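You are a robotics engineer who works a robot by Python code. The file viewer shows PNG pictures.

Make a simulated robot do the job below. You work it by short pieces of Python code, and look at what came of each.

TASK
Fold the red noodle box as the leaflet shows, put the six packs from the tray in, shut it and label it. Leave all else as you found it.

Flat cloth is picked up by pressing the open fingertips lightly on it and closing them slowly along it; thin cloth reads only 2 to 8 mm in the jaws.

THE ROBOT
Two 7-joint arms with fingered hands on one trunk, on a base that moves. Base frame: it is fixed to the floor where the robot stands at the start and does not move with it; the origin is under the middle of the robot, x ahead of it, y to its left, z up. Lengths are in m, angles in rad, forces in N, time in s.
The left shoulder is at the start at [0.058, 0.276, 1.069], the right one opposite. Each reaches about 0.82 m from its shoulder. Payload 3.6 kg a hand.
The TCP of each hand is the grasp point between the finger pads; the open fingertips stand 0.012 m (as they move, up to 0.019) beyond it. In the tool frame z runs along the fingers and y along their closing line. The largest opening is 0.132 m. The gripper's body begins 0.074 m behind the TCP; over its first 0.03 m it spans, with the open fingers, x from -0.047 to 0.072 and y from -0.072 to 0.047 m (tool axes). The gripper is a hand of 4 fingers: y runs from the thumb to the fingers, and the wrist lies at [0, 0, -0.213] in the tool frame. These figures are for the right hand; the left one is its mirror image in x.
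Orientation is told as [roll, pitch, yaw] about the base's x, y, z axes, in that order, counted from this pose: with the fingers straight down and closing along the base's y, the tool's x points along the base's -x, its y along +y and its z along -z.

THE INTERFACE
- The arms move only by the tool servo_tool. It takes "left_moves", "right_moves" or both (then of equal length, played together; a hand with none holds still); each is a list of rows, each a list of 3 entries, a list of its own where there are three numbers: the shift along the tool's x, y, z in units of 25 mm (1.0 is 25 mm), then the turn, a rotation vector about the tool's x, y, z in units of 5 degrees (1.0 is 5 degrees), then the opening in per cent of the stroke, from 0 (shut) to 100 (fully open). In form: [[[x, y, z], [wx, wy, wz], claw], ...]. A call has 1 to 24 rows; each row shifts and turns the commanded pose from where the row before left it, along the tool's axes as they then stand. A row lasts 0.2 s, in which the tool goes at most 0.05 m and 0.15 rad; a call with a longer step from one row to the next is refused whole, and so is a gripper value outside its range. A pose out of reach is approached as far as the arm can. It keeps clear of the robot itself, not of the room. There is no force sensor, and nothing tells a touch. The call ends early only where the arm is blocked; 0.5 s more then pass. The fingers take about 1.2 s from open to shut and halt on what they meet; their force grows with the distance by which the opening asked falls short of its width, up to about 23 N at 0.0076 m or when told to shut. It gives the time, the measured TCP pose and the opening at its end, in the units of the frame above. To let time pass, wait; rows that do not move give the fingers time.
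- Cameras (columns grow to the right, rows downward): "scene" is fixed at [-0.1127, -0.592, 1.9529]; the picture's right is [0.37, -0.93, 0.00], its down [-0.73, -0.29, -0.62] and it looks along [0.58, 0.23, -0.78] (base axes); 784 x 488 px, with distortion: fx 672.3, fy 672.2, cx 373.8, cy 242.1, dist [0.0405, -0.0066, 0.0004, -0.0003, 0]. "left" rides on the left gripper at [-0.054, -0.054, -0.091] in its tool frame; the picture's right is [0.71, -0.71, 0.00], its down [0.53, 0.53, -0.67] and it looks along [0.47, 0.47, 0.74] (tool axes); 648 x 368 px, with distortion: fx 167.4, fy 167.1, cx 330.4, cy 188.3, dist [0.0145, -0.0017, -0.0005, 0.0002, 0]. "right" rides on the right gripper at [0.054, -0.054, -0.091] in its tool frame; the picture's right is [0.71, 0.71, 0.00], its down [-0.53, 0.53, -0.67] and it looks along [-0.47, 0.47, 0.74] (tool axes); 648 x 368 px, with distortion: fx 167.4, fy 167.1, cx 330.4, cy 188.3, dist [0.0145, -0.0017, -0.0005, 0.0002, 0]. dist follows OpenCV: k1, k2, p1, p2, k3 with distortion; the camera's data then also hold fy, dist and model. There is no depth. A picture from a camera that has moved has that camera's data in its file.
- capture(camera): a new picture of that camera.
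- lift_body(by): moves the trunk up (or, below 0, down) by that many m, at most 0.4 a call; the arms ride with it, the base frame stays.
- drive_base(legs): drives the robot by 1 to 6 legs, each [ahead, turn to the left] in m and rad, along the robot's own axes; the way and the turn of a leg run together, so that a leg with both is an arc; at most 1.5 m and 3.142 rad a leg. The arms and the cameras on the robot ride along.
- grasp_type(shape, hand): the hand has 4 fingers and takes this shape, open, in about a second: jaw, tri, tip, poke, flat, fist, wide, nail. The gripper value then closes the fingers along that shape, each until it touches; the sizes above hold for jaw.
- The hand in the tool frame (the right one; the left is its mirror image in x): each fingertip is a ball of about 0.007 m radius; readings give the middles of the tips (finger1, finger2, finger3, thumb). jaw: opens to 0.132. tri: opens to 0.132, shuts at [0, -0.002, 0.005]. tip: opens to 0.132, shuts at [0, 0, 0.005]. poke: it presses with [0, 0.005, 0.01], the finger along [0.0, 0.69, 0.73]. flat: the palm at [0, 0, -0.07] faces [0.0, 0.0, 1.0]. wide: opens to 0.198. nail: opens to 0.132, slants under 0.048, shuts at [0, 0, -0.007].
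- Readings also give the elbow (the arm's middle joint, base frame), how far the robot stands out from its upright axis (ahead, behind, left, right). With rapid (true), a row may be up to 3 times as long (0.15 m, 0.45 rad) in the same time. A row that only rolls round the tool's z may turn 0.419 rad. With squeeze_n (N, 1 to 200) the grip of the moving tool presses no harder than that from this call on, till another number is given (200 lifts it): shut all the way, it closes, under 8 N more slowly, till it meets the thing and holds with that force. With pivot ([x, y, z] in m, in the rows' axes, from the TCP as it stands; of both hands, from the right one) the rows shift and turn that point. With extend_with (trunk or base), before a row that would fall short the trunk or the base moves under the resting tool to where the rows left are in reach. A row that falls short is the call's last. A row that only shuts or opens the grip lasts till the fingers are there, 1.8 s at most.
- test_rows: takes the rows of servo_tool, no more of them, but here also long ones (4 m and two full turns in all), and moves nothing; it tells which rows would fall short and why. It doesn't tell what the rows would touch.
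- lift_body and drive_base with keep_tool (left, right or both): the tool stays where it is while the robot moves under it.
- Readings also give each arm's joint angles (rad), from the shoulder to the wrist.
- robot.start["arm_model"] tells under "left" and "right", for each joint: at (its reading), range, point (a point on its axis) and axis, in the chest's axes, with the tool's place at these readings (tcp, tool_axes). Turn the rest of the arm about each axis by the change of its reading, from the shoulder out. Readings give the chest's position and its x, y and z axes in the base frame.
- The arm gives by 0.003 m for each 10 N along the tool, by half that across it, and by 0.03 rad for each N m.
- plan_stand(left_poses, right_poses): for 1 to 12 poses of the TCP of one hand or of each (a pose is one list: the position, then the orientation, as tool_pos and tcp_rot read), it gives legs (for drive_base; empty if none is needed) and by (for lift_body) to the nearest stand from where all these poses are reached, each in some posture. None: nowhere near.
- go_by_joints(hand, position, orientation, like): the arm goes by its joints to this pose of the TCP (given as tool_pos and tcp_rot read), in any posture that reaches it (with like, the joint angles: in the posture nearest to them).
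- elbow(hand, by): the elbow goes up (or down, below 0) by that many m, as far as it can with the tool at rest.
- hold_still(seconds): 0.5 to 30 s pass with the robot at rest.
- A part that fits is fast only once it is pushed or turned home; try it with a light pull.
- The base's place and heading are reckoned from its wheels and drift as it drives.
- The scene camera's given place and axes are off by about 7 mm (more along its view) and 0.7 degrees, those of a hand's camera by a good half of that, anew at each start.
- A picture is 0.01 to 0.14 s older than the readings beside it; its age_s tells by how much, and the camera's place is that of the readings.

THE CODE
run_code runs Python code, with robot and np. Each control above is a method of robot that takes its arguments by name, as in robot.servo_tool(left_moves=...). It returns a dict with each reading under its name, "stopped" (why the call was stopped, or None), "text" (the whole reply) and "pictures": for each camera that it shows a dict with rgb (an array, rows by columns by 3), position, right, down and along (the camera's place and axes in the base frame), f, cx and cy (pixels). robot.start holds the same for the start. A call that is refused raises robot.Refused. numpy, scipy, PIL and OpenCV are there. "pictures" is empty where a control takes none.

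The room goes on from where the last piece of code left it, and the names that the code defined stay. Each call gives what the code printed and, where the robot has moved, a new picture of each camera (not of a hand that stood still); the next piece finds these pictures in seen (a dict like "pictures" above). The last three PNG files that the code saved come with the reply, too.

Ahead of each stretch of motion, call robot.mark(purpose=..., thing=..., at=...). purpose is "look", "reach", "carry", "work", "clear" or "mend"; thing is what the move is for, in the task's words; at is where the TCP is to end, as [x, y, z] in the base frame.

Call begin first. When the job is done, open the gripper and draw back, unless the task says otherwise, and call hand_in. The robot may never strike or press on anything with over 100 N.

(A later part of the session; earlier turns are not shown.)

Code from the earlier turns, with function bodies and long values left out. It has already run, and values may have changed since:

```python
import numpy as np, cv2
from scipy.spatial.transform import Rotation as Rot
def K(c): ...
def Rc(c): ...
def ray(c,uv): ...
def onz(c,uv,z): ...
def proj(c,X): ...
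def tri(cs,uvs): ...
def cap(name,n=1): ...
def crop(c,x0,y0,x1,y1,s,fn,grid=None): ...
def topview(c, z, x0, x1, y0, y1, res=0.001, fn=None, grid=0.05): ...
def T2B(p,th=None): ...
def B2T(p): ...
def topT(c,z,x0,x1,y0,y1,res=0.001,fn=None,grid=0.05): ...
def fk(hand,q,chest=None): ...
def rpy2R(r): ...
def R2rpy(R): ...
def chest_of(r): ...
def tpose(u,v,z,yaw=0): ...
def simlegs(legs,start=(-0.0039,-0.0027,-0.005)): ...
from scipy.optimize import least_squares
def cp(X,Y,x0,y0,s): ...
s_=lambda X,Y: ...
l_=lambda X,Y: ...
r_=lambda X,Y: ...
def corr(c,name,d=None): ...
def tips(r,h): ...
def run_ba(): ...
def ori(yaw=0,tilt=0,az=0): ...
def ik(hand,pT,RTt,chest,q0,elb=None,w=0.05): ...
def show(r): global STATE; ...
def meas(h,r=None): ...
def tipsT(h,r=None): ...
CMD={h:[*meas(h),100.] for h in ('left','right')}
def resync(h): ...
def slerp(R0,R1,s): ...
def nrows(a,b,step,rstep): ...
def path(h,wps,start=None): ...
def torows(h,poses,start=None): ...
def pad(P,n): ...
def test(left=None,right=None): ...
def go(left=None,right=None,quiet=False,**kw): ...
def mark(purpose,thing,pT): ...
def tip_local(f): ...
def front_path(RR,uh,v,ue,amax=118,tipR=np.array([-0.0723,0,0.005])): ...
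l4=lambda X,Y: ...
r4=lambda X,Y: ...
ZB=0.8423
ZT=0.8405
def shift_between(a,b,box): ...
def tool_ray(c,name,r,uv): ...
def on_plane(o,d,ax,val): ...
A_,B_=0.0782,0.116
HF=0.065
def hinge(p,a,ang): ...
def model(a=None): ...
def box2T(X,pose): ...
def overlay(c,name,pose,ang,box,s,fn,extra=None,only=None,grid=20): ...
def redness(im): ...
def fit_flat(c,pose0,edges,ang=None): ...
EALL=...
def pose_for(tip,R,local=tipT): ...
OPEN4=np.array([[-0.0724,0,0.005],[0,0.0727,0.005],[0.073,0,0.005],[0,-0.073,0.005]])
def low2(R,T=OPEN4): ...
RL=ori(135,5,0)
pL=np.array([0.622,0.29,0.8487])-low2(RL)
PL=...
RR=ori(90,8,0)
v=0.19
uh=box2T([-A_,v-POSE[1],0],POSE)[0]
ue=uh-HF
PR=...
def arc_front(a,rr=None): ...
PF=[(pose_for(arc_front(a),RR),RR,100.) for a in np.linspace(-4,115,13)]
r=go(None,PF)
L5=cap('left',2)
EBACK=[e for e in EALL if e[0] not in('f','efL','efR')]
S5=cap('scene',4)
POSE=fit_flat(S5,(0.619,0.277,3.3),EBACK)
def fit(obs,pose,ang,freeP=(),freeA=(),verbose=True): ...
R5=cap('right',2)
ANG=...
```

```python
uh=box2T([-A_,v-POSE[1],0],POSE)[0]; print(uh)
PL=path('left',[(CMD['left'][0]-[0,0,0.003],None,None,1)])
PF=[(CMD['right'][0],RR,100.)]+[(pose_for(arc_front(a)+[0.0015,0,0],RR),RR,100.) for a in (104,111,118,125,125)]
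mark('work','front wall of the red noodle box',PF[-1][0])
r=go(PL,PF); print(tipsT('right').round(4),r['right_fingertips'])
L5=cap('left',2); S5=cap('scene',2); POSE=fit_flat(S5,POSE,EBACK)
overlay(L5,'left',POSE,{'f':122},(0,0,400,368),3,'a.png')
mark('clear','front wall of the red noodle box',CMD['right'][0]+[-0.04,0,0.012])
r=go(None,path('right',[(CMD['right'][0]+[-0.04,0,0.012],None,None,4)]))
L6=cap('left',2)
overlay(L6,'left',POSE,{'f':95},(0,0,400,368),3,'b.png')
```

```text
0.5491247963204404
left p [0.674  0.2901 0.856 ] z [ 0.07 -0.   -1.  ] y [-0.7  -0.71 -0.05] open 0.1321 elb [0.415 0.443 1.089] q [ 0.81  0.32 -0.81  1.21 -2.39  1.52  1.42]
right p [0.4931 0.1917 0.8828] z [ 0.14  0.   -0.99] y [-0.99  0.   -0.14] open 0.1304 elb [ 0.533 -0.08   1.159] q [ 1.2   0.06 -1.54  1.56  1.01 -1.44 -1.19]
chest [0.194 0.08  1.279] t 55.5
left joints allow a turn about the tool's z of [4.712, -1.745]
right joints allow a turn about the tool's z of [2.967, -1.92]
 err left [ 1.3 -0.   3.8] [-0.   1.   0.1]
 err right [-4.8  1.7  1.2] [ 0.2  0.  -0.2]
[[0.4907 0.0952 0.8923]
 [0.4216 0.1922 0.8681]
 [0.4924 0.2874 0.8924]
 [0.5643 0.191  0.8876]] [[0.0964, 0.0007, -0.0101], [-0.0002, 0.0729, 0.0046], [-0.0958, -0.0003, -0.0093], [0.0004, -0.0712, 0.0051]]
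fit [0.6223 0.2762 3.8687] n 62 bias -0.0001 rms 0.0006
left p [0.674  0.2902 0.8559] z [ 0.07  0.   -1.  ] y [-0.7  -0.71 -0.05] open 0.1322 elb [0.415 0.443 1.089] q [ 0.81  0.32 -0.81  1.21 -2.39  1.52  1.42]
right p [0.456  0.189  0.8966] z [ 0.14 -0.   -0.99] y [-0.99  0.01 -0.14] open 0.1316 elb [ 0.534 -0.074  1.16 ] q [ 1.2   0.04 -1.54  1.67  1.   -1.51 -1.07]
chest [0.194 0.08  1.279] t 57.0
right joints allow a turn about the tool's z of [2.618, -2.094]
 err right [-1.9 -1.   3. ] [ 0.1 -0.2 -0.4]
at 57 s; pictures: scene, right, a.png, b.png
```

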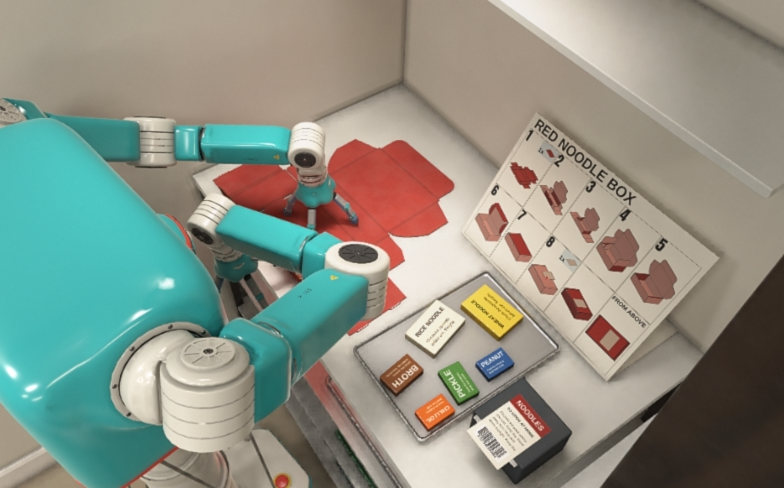

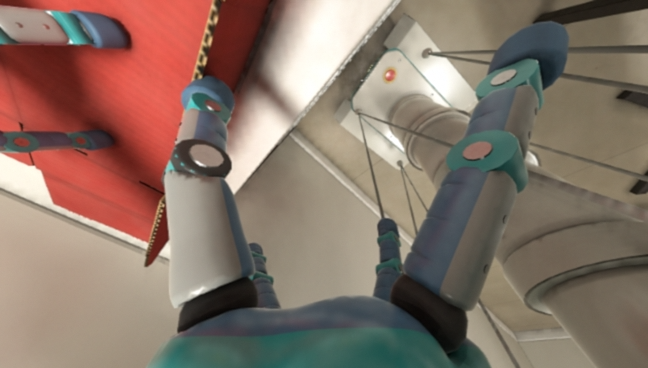

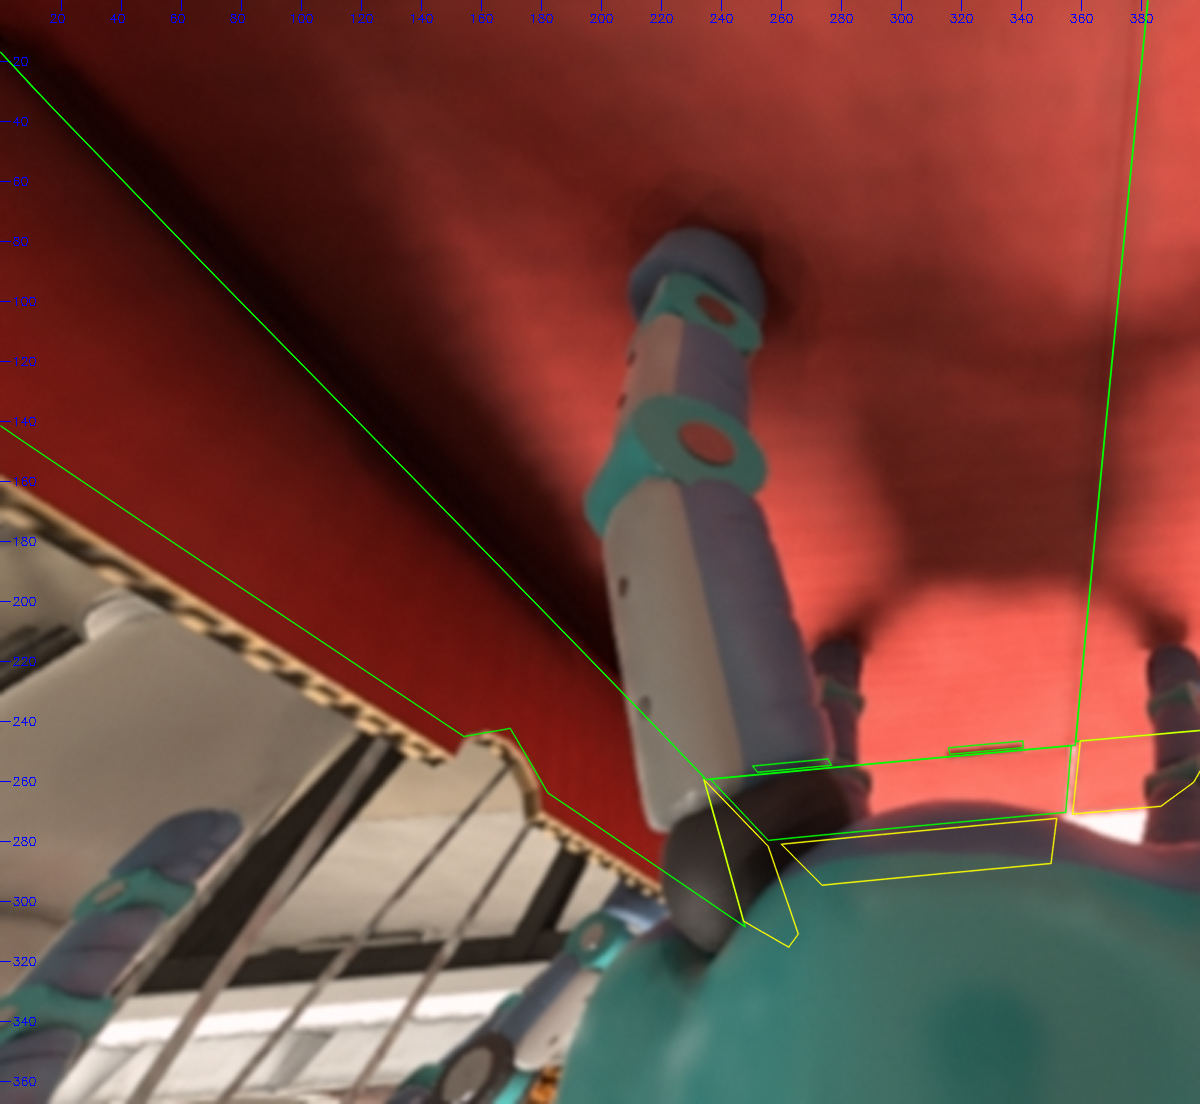

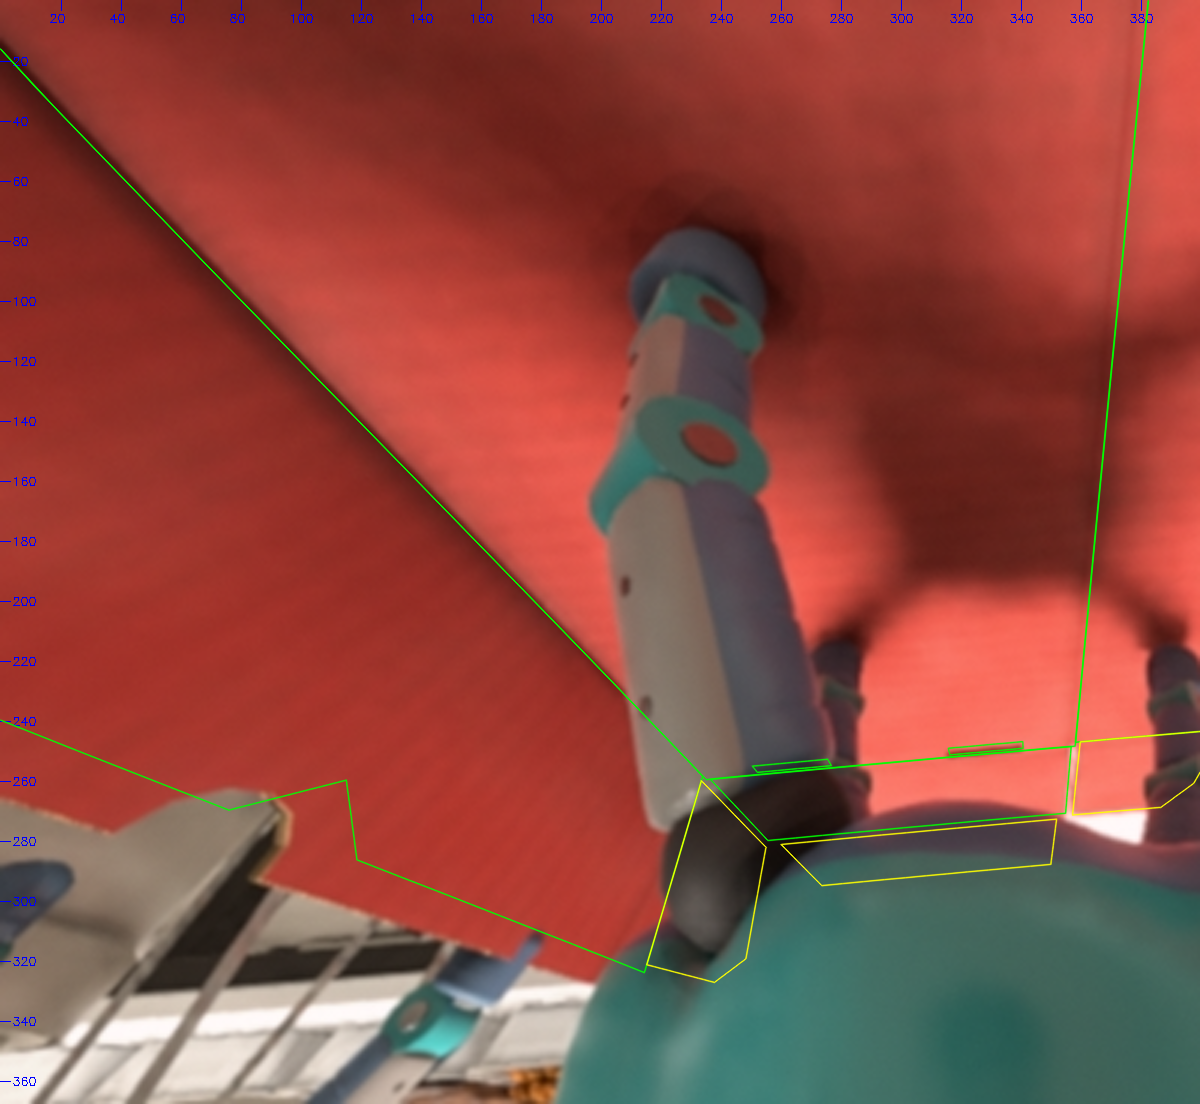

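```python
fit([(L5,'left','f',('e',4),(60,197)),(L5,'left','f',('e',1),(200,287))],POSE,{'f':105},(),('f',))
fit([(L6,'left','f',('e',4),(20,272)),(L6,'left','f',('e',1),(160,316))],POSE,{'f':85},(),('f',))
r=go(None,path('right',[(CMD['right'][0]+[-0.018,0,0.0],None,None,2)]),quiet=True)
L7=cap('left',2)
overlay(L7,'left',POSE,{'f':80},(0,0,400,368),3,'b.png')
```

```text
pose [0.6223 0.2762 3.8687] {'f': 118.1} res 1.1
pose [0.6223 0.2762 3.8687] {'f': 73.1} res 1.8
at 59 s; pictures: scene, right, b.png
```

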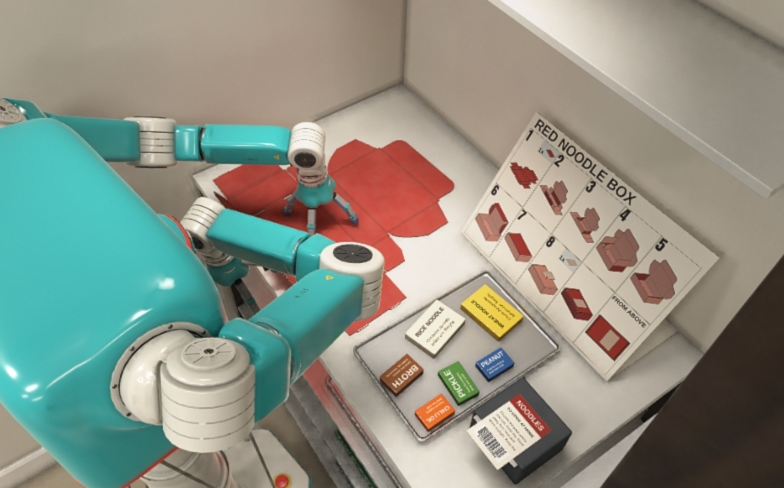

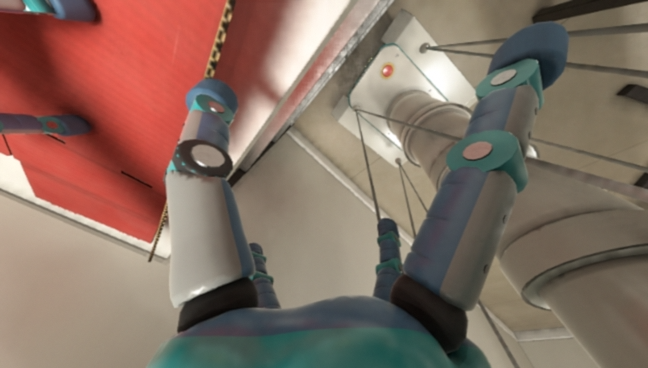

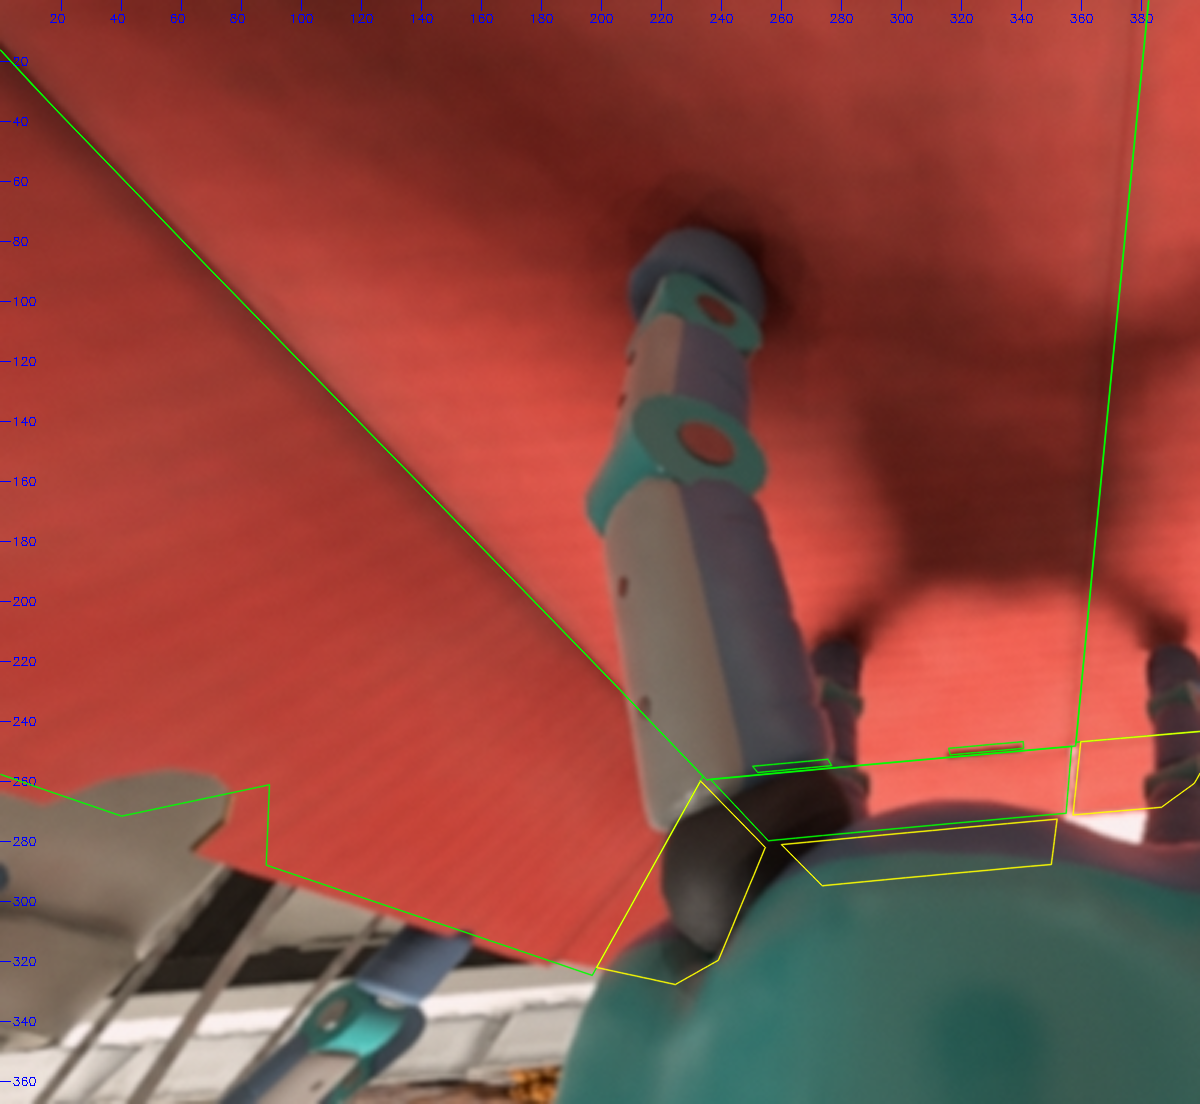

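```python
R7=cap('right',2)
fit([(L6,'left','f',4,(38,277)),(L6,'left','f',2,(84,292))],POSE,{'f':85},(),('f',))
_,ANG=fit([(L7,'left','f',4,(14,267)),(L7,'left','f',2,(65,284)),(L7,'left','f',1,(183,321)),(R7,'right','f',('e',1),(217,40)),(R7,'right','f',('e',4),(158,230))],POSE,{'f':70},(),('f',))
def T2box(P,pose):
    R=Rot.from_euler('z',pose[2],degrees=True).as_matrix(); return (np.array(P)-[pose[0],pose[1],ZB])@R
t=T2box(tipsT('right')[3],POSE)+[A_,0,0]; a=np.radians(ANG['f']); print(t,'along',-t[0]*np.cos(a)+t[2]*np.sin(a),'out',-t[0]*np.sin(a)-t[2]*np.cos(a))
L8=cap('left',2); print(np.abs(L8['rgb'].astype(float)-L7['rgb']).mean())
overlay(R7,'right',POSE,ANG,(100,0,400,300),4,'a.png')
```

```text
pose [0.6223 0.2762 3.8687] {'f': 80.6} res 1.8
pose [0.6223 0.2762 3.8687] {'f': 65.1} res 1.3
[-0.03834574 -0.07887493  0.05860944] along 0.06930133902174779 out 0.010138345016271599
2.243835547504026
at 59 s; pictures: a.png
```

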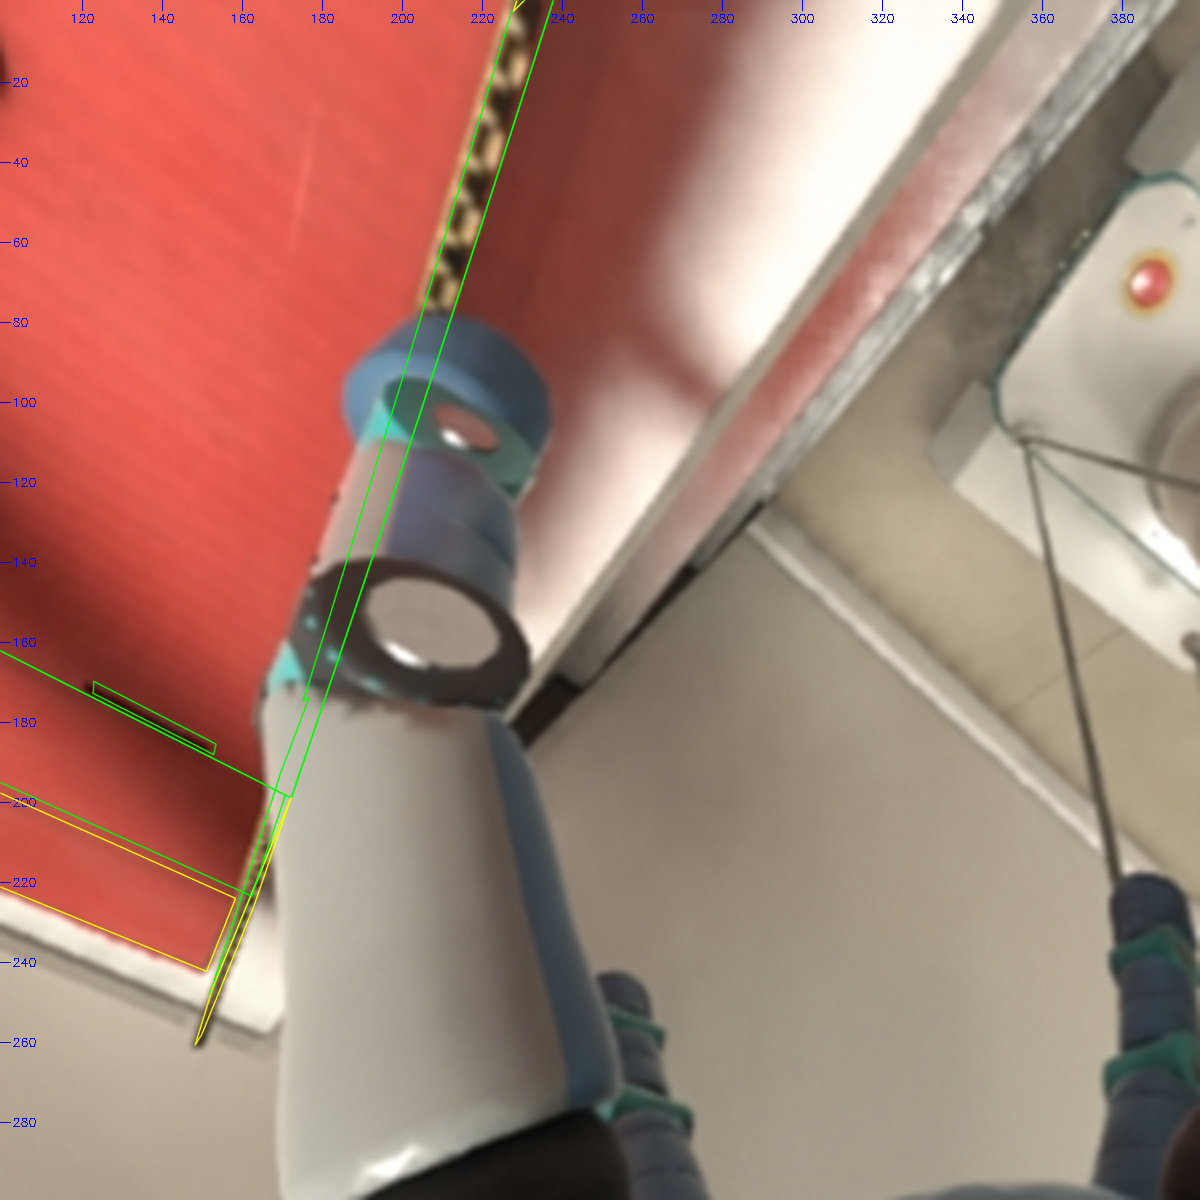

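```python
uh=box2T([-A_,v-POSE[1],0],POSE)[0]
def arc_front(a,rr=0.05,off=0.0095):
    a=np.radians(a); return np.array([uh-rr*np.cos(a)-off*np.sin(a),v,ZB+rr*np.sin(a)-off*np.cos(a)])
t=tipsT('right')[3]
P=path('right',[(CMD['right'][0]+[-0.008,0,-0.008],None,None,1),(pose_for(arc_front(42,0.054),RR),None,None,2)])
mark('reach','front wall of the red noodle box',P[-1][0])
r=go(None,P); print(tipsT('right')[3])
L7=cap('left',2); R7=cap('right',2)
overlay(L7,'left',POSE,{'f':60},(0,100,400,368),3,'b.png')
overlay(R7,'right',POSE,{'f':60},(100,0,400,300),3,'a.png')
```

```text
left p [0.674  0.2902 0.8561] z [ 0.07 -0.   -1.  ] y [-0.7  -0.71 -0.05] open 0.1319 elb [0.415 0.443 1.089] q [ 0.81  0.32 -0.81  1.21 -2.39  1.52  1.42]
right p [0.4292 0.1908 0.868 ] z [ 0.14 -0.   -0.99] y [-0.99  0.01 -0.14] open 0.1315 elb [ 0.52  -0.065  1.141] q [ 1.15 -0.02 -1.61  1.64  0.94 -1.48 -1.02]
chest [0.194 0.08  1.279] t 59.7
right joints allow a turn about the tool's z of [2.269, -2.094]
 err right [-1.5  0.8  1.8] [ 0.1 -0.2 -0.4]
[0.50172605 0.19049247 0.87369462]
at 60 s; pictures: scene, right, b.png, a.png
```

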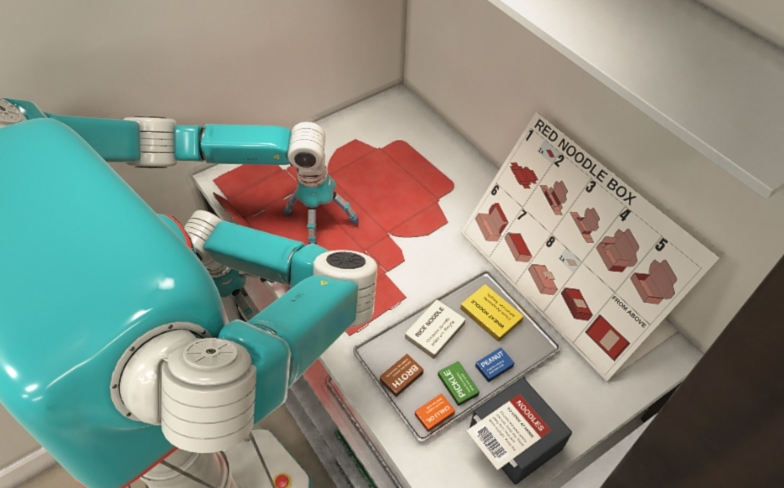

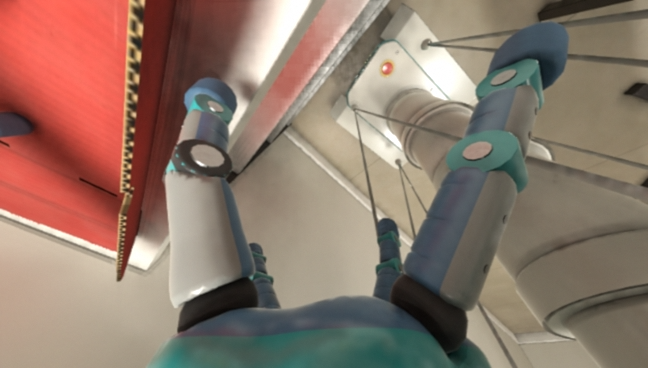

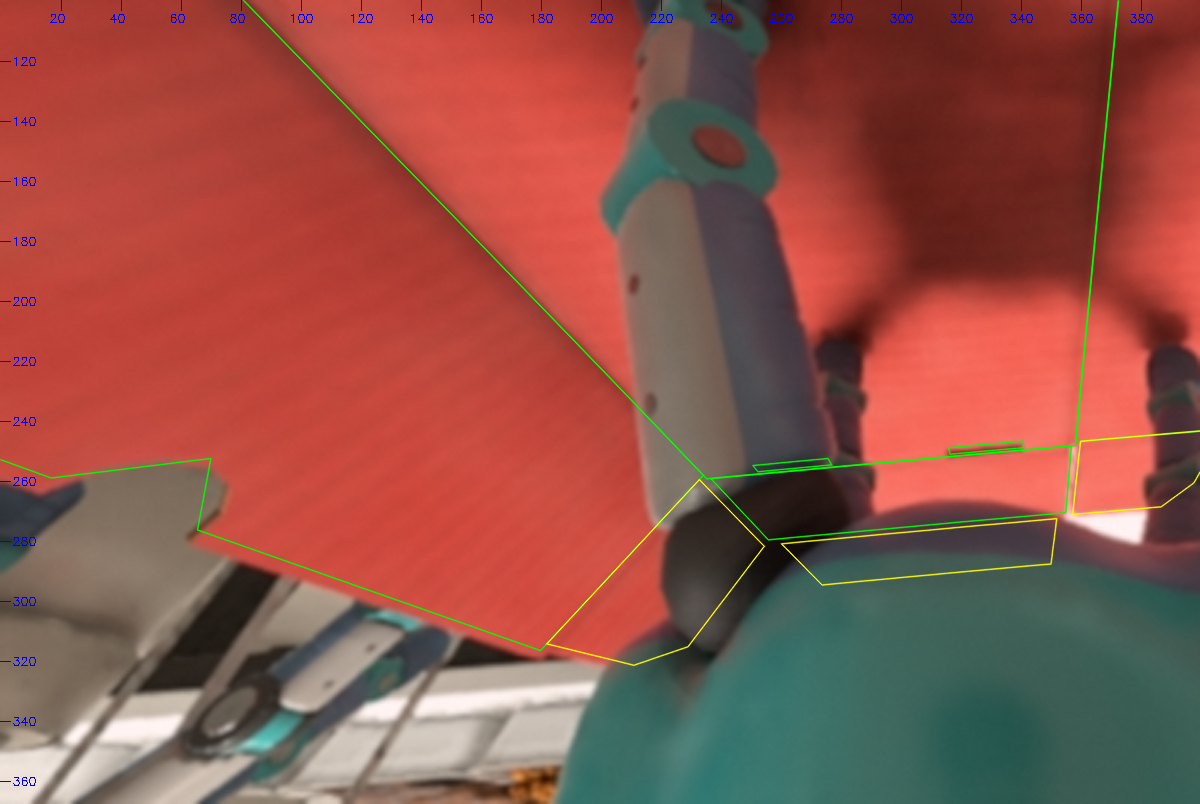

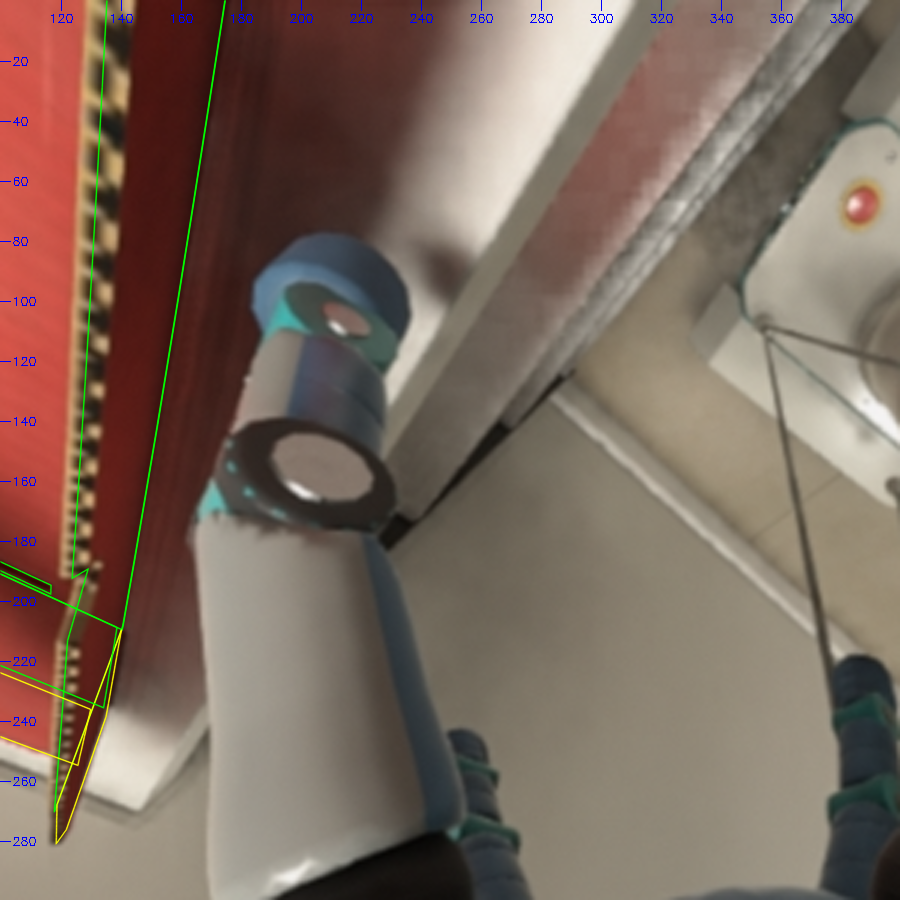

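```python
PF=[(pose_for(arc_front(a,0.048)+[0.002,0,0],RR),RR,100.) for a in (58,72,86,100,113,126,138,149,158,163,163)]
test(None,PF)
mark('work','front wall of the red noodle box',PF[-1][0])
r=go(None,PF); print(tipsT('right').round(4),r['right_fingertips'])
L5=cap('left',2); S5=cap('scene',2); POSE=fit_flat(S5,POSE,EBACK)
overlay(L5,'left',POSE,{'f':158},(0,0,400,368),3,'a.png')
```

```text
right 11 every row is in reach
right 
left p [0.6738 0.2882 0.8577] z [ 0.07 -0.   -1.  ] y [-0.7  -0.71 -0.05] open 0.1319 elb [0.415 0.443 1.089] q [ 0.81  0.32 -0.81  1.21 -2.39  1.52  1.42]
right p [0.5179 0.1911 0.8674] z [ 0.17  0.01 -0.99] y [-0.99  0.01 -0.17] open 0.131 elb [ 0.539 -0.082  1.157] q [ 1.19  0.06 -1.56  1.48  0.98 -1.38 -1.24]
chest [0.192 0.08  1.278] t 62.4
right joints allow a turn about the tool's z of [3.142, -1.92]
 err right [-4.4  1.1  7.2] [ 0.4 -1.7 -0.2]
[[0.5151 0.0947 0.8766]
 [0.4469 0.1918 0.8506]
 [0.5171 0.2869 0.8773]
 [0.5928 0.1908 0.8762]] [[0.0964, 0.0007, -0.0101], [-0.0002, 0.0729, 0.0046], [-0.0958, -0.0003, -0.0093], [0.0, -0.0753, 0.0039]]
fit [0.6269 0.2766 5.9466] n 68 bias 0.0 rms 0.0008
at 62 s; pictures: scene, right, a.png
```

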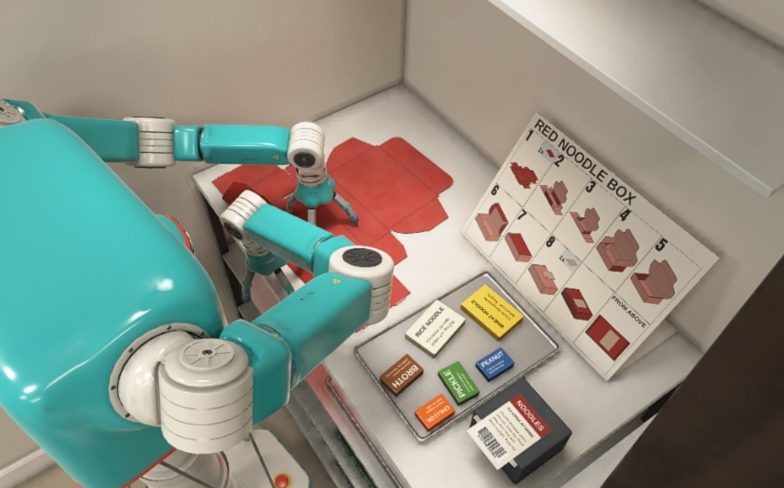

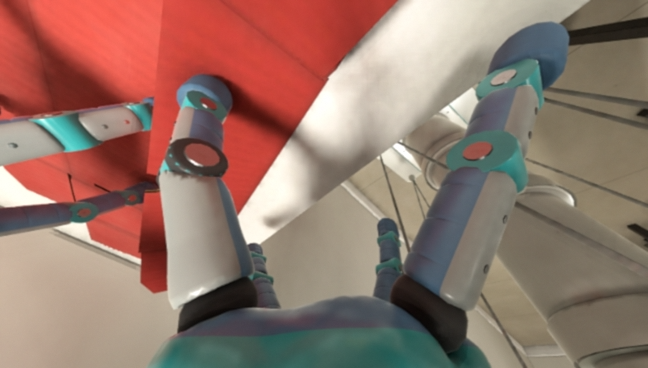

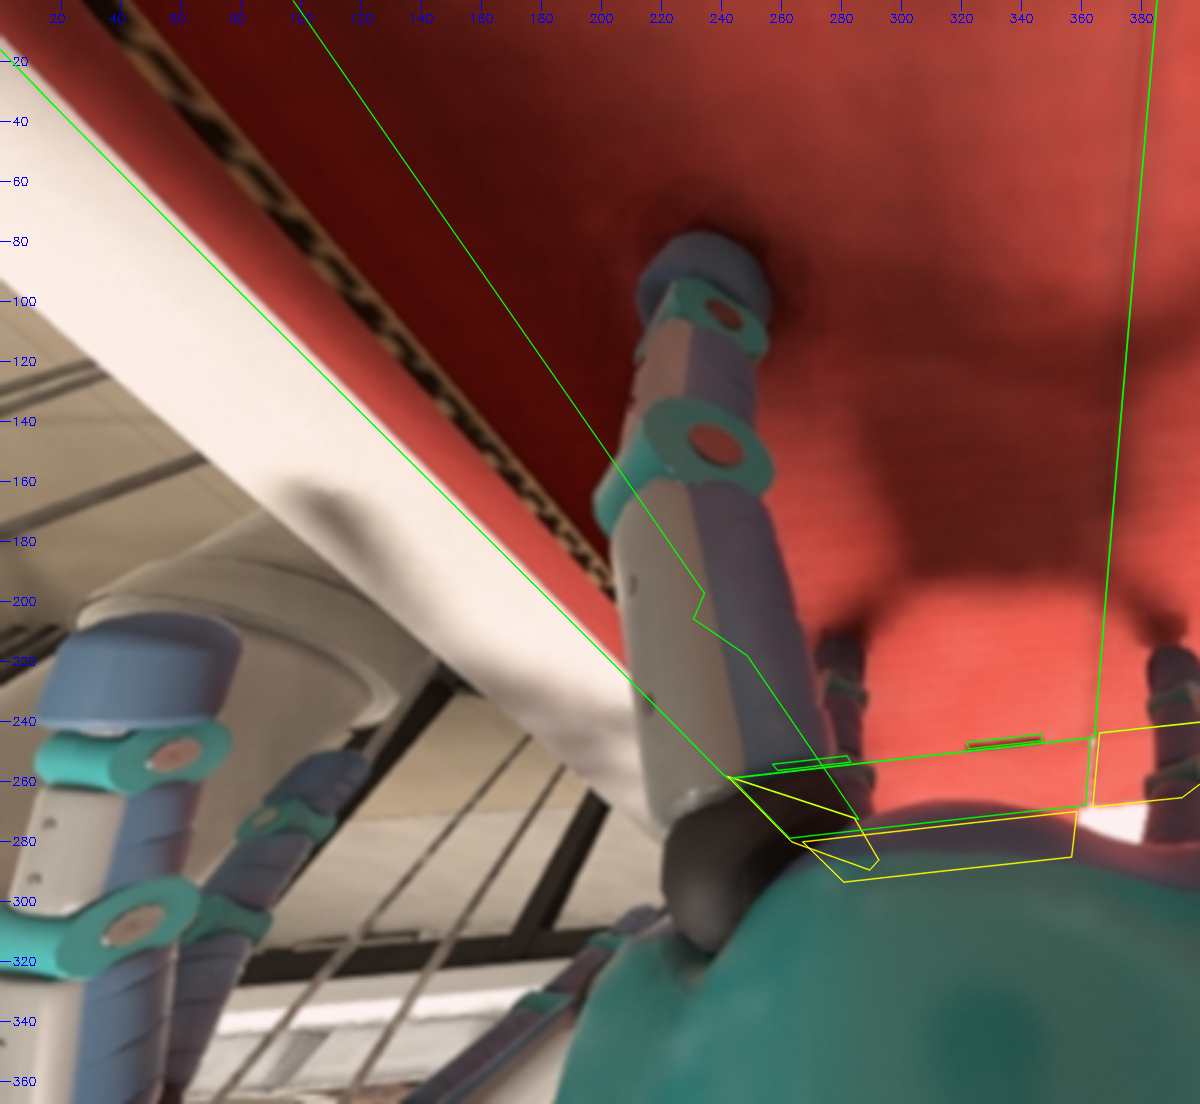

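```python
R5=cap('right',2)
fit([(L5,'left','f',('e',4),(80,47)),(L5,'left','f',('e',4),(180,163)),(R5,'right','f',('e',1),(158,40)),(R5,'right','f',('e',4),(142,230))],POSE,{'f':140},(),('f',))
uh=box2T([-A_,v-POSE[1],0],POSE)[0]
P=[(pose_for(arc_front(a,0.05),RR),RR,100.) for a in (135,118,100,82,64,56)]
mark('clear','front wall of the red noodle box',P[-1][0])
r=go(None,P)
L7=cap('left',2); R7=cap('right',2); S5=cap('scene',2); POSE=fit_flat(S5,POSE,EBACK)
overlay(L7,'left',POSE,{'f':80},(0,100,400,368),3,'b.png')
overlay(R7,'right',POSE,{'f':80},(50,0,350,300),3,'a.png')
```

```text
pose [0.6269 0.2766 5.9466] {'f': 147.4} res 6.8
left p [0.6748 0.2899 0.8575] z [ 0.07  0.   -1.  ] y [-0.7  -0.71 -0.05] open 0.1319 elb [0.415 0.443 1.089] q [ 0.81  0.32 -0.81  1.21 -2.39  1.52  1.42]
right p [0.4484 0.1905 0.875 ] z [ 0.14  0.   -0.99] y [-0.99  0.01 -0.14] open 0.1306 elb [ 0.524 -0.07   1.147] q [ 1.17  0.01 -1.59  1.63  0.96 -1.48 -1.06]
chest [0.194 0.08  1.279] t 64.1
right joints allow a turn about the tool's z of [2.443, -2.094]
 err right [-1.   0.5  1.8] [ 0.1 -0.2 -0.5]
fit [0.6272 0.2766 5.9102] n 71 bias -0.0001 rms 0.0006
at 64 s; pictures: scene, right, b.png, a.png
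```

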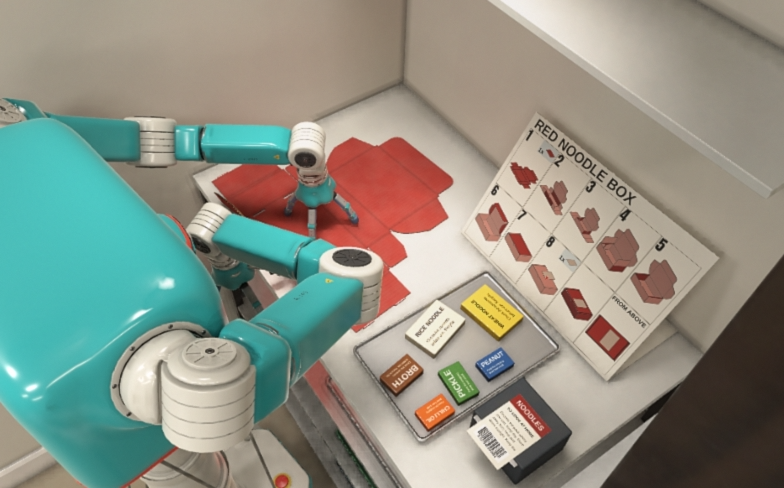

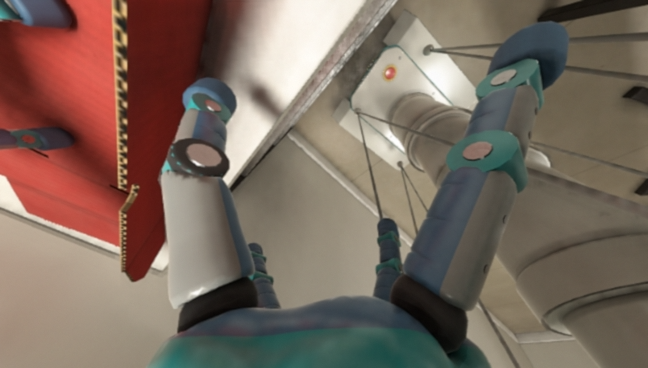

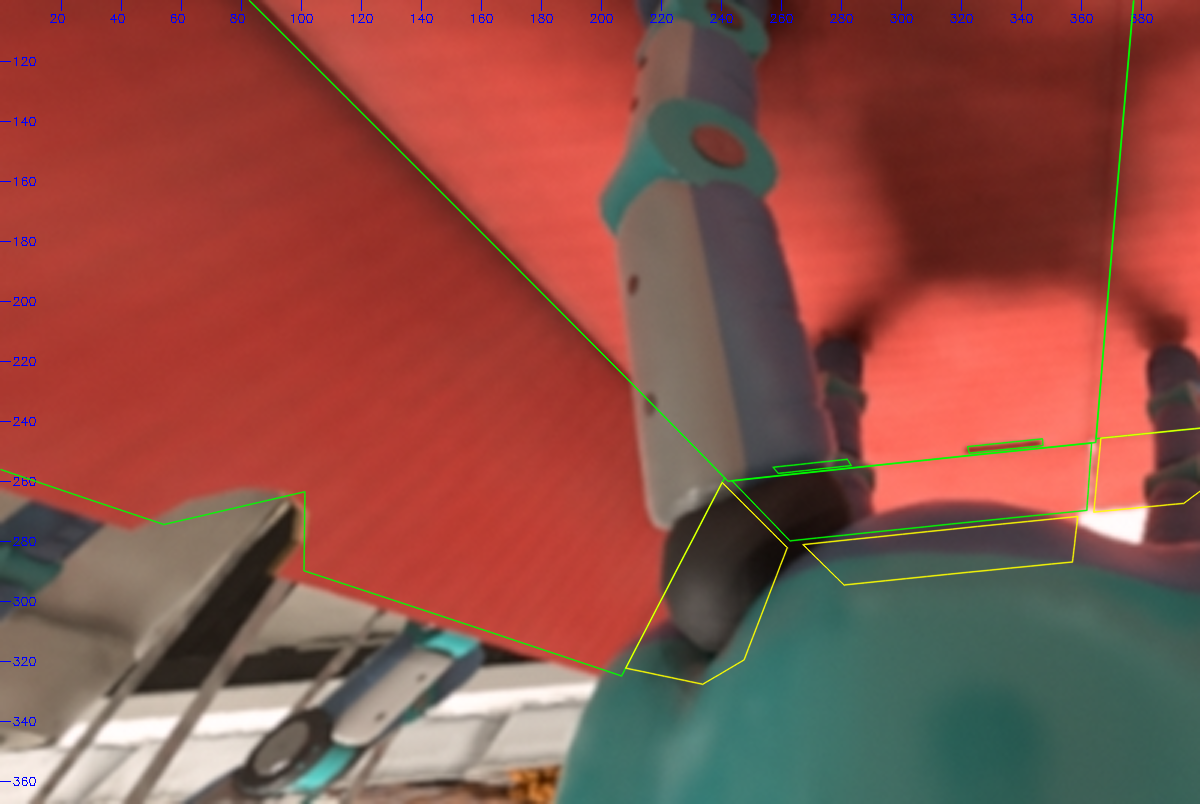

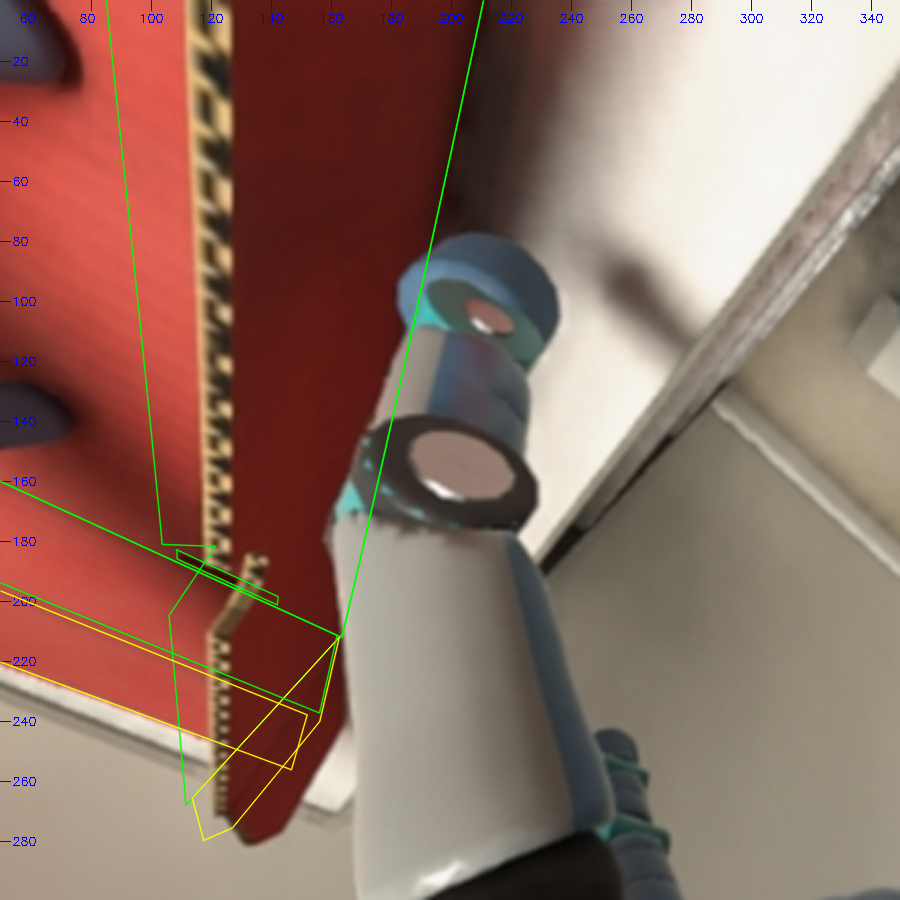

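```python
_,ANG=fit([(L7,'left','f',4,(43,276)),(L7,'left','f',2,(91,292)),(R7,'right','f',('e',1),(113,40)),(R7,'right','f',('e',4),(120,240))],POSE,{'f':75},(),('f',))
print('edge',B2T(onz(corr(R7,'right'),[(350,24),(232,186)],ZT)).round(4))
mark('reach','red noodle box',CMD['left'][0])
r=robot.elbow(hand='left',by=-0.03); show(r)
```

```text
pose [0.6272 0.2766 5.9102] {'f': 75.4} res 1.2
edge [[0.5003 0.1261 0.8405]
 [0.4974 0.284  0.8405]]
left p [0.6747 0.2896 0.8571] z [ 0.07  0.   -1.  ] y [-0.71 -0.71 -0.05] open 0.1313 elb [0.399 0.412 1.06 ] q [ 0.71  0.18 -0.55  1.21 -2.65  1.63  1.27]
right p [0.4486 0.1904 0.8752] z [ 0.14  0.   -0.99] y [-0.99  0.01 -0.14] open 0.1306 elb [ 0.525 -0.074  1.146] q [ 1.17  0.01 -1.58  1.63  0.96 -1.48 -1.06]
chest [0.194 0.081 1.277] t 65.0
at 65 s; pictures: scene
```

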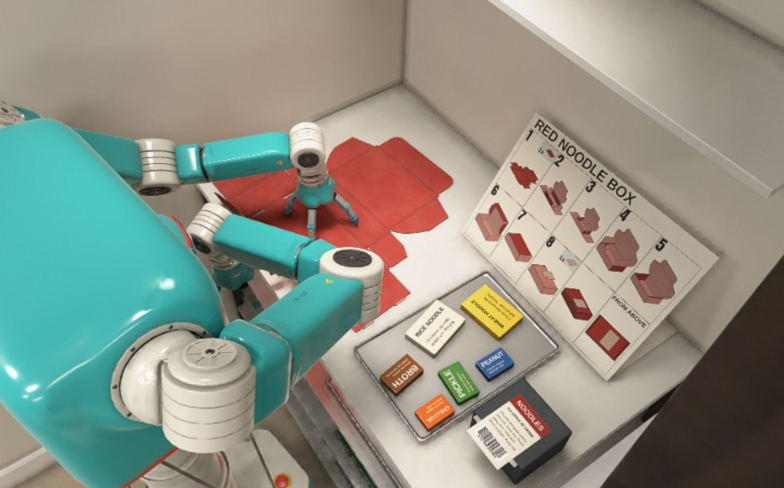

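```python
UEDGE=0.499
def left_at(tipmid,yaw,tilt):
    R=Rot.from_euler('z',yaw,degrees=True).as_matrix()@ori(135,tilt,0); return np.array(tipmid)-low2(R),R
t1=box2T([-A_+0.011,0.004,0.0100],POSE); t2=np.array([0.541-A_+0.0035,0.266,ZB+0.0100])
p1,R1=left_at(t1,POSE[2],5); p2,R2_=left_at(t2,0,5)
PL=path('left',[(CMD['left'][0]+[0,0,0.012],None,None,2),(CMD['left'][0]+[-0.01,-0.003,0.013],None,None,1),(p1,R1,None,4)])
PL2=path('left',[(p2,R2_,None,9)],start=list(PL[-1]))
RW=ori(10,0,0)
PR=path('right',[(CMD['right'][0]+[-0.003,-0.01,0.05],None,None,2),([0.50,0.08,0.97],ori(60,4,0),None,5),([0.68,-0.01,0.97],RW,None,9)])
test(PL+PL2,PR)
mark('carry','red noodle box',p2)
r=go(PL+PL2,PR); print(tipsT('left').round(4))
S5=cap('scene',4); POSE=fit_flat(S5,(0.541,0.264,0),EBACK)
overlay(S5,'scene',POSE,ANG,(150,120,480,380),4,'a.png')
```

```text
left 16 every row is in reach
left 
right 16 every row is in reach
right 
left p [0.5177 0.2655 0.8613] z [ 0.08  0.01 -1.  ] y [-0.7  -0.71 -0.06] open 0.1319 elb [0.34  0.506 1.05 ] q [ 0.56  0.51 -0.99  1.92 -2.46  1.69  1.84]
right p [ 0.6768 -0.0076  0.9717] z [ 0.    0.01 -1.  ] y [-0.17  0.99  0.  ] open 0.1306 elb [ 0.559 -0.274  1.191] q [ 1.08  0.69 -1.09  1.64  1.25 -1.58 -0.49]
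chest [0.195 0.08  1.278] t 69.4
left joints allow a turn about the tool's z of [6.109, -1.571]
right joints allow a turn about the tool's z of [3.665, -2.443]
 err left [ 0.7 -0.6 -0.5] [0.4 0.1 0.4]
 err right [-3.2  2.4  1.7] [ 0.3 -0.1 -0.2]
[[0.4663 0.3167 0.8526]
 [0.4668 0.2137 0.851 ]
 [0.5694 0.2141 0.8598]
 [0.5687 0.3179 0.861 ]]
fit [0.5357 0.2664 0.2099] n 55 bias 0.0006 rms 0.0013
at 69 s; pictures: scene, right, left, a.png
```

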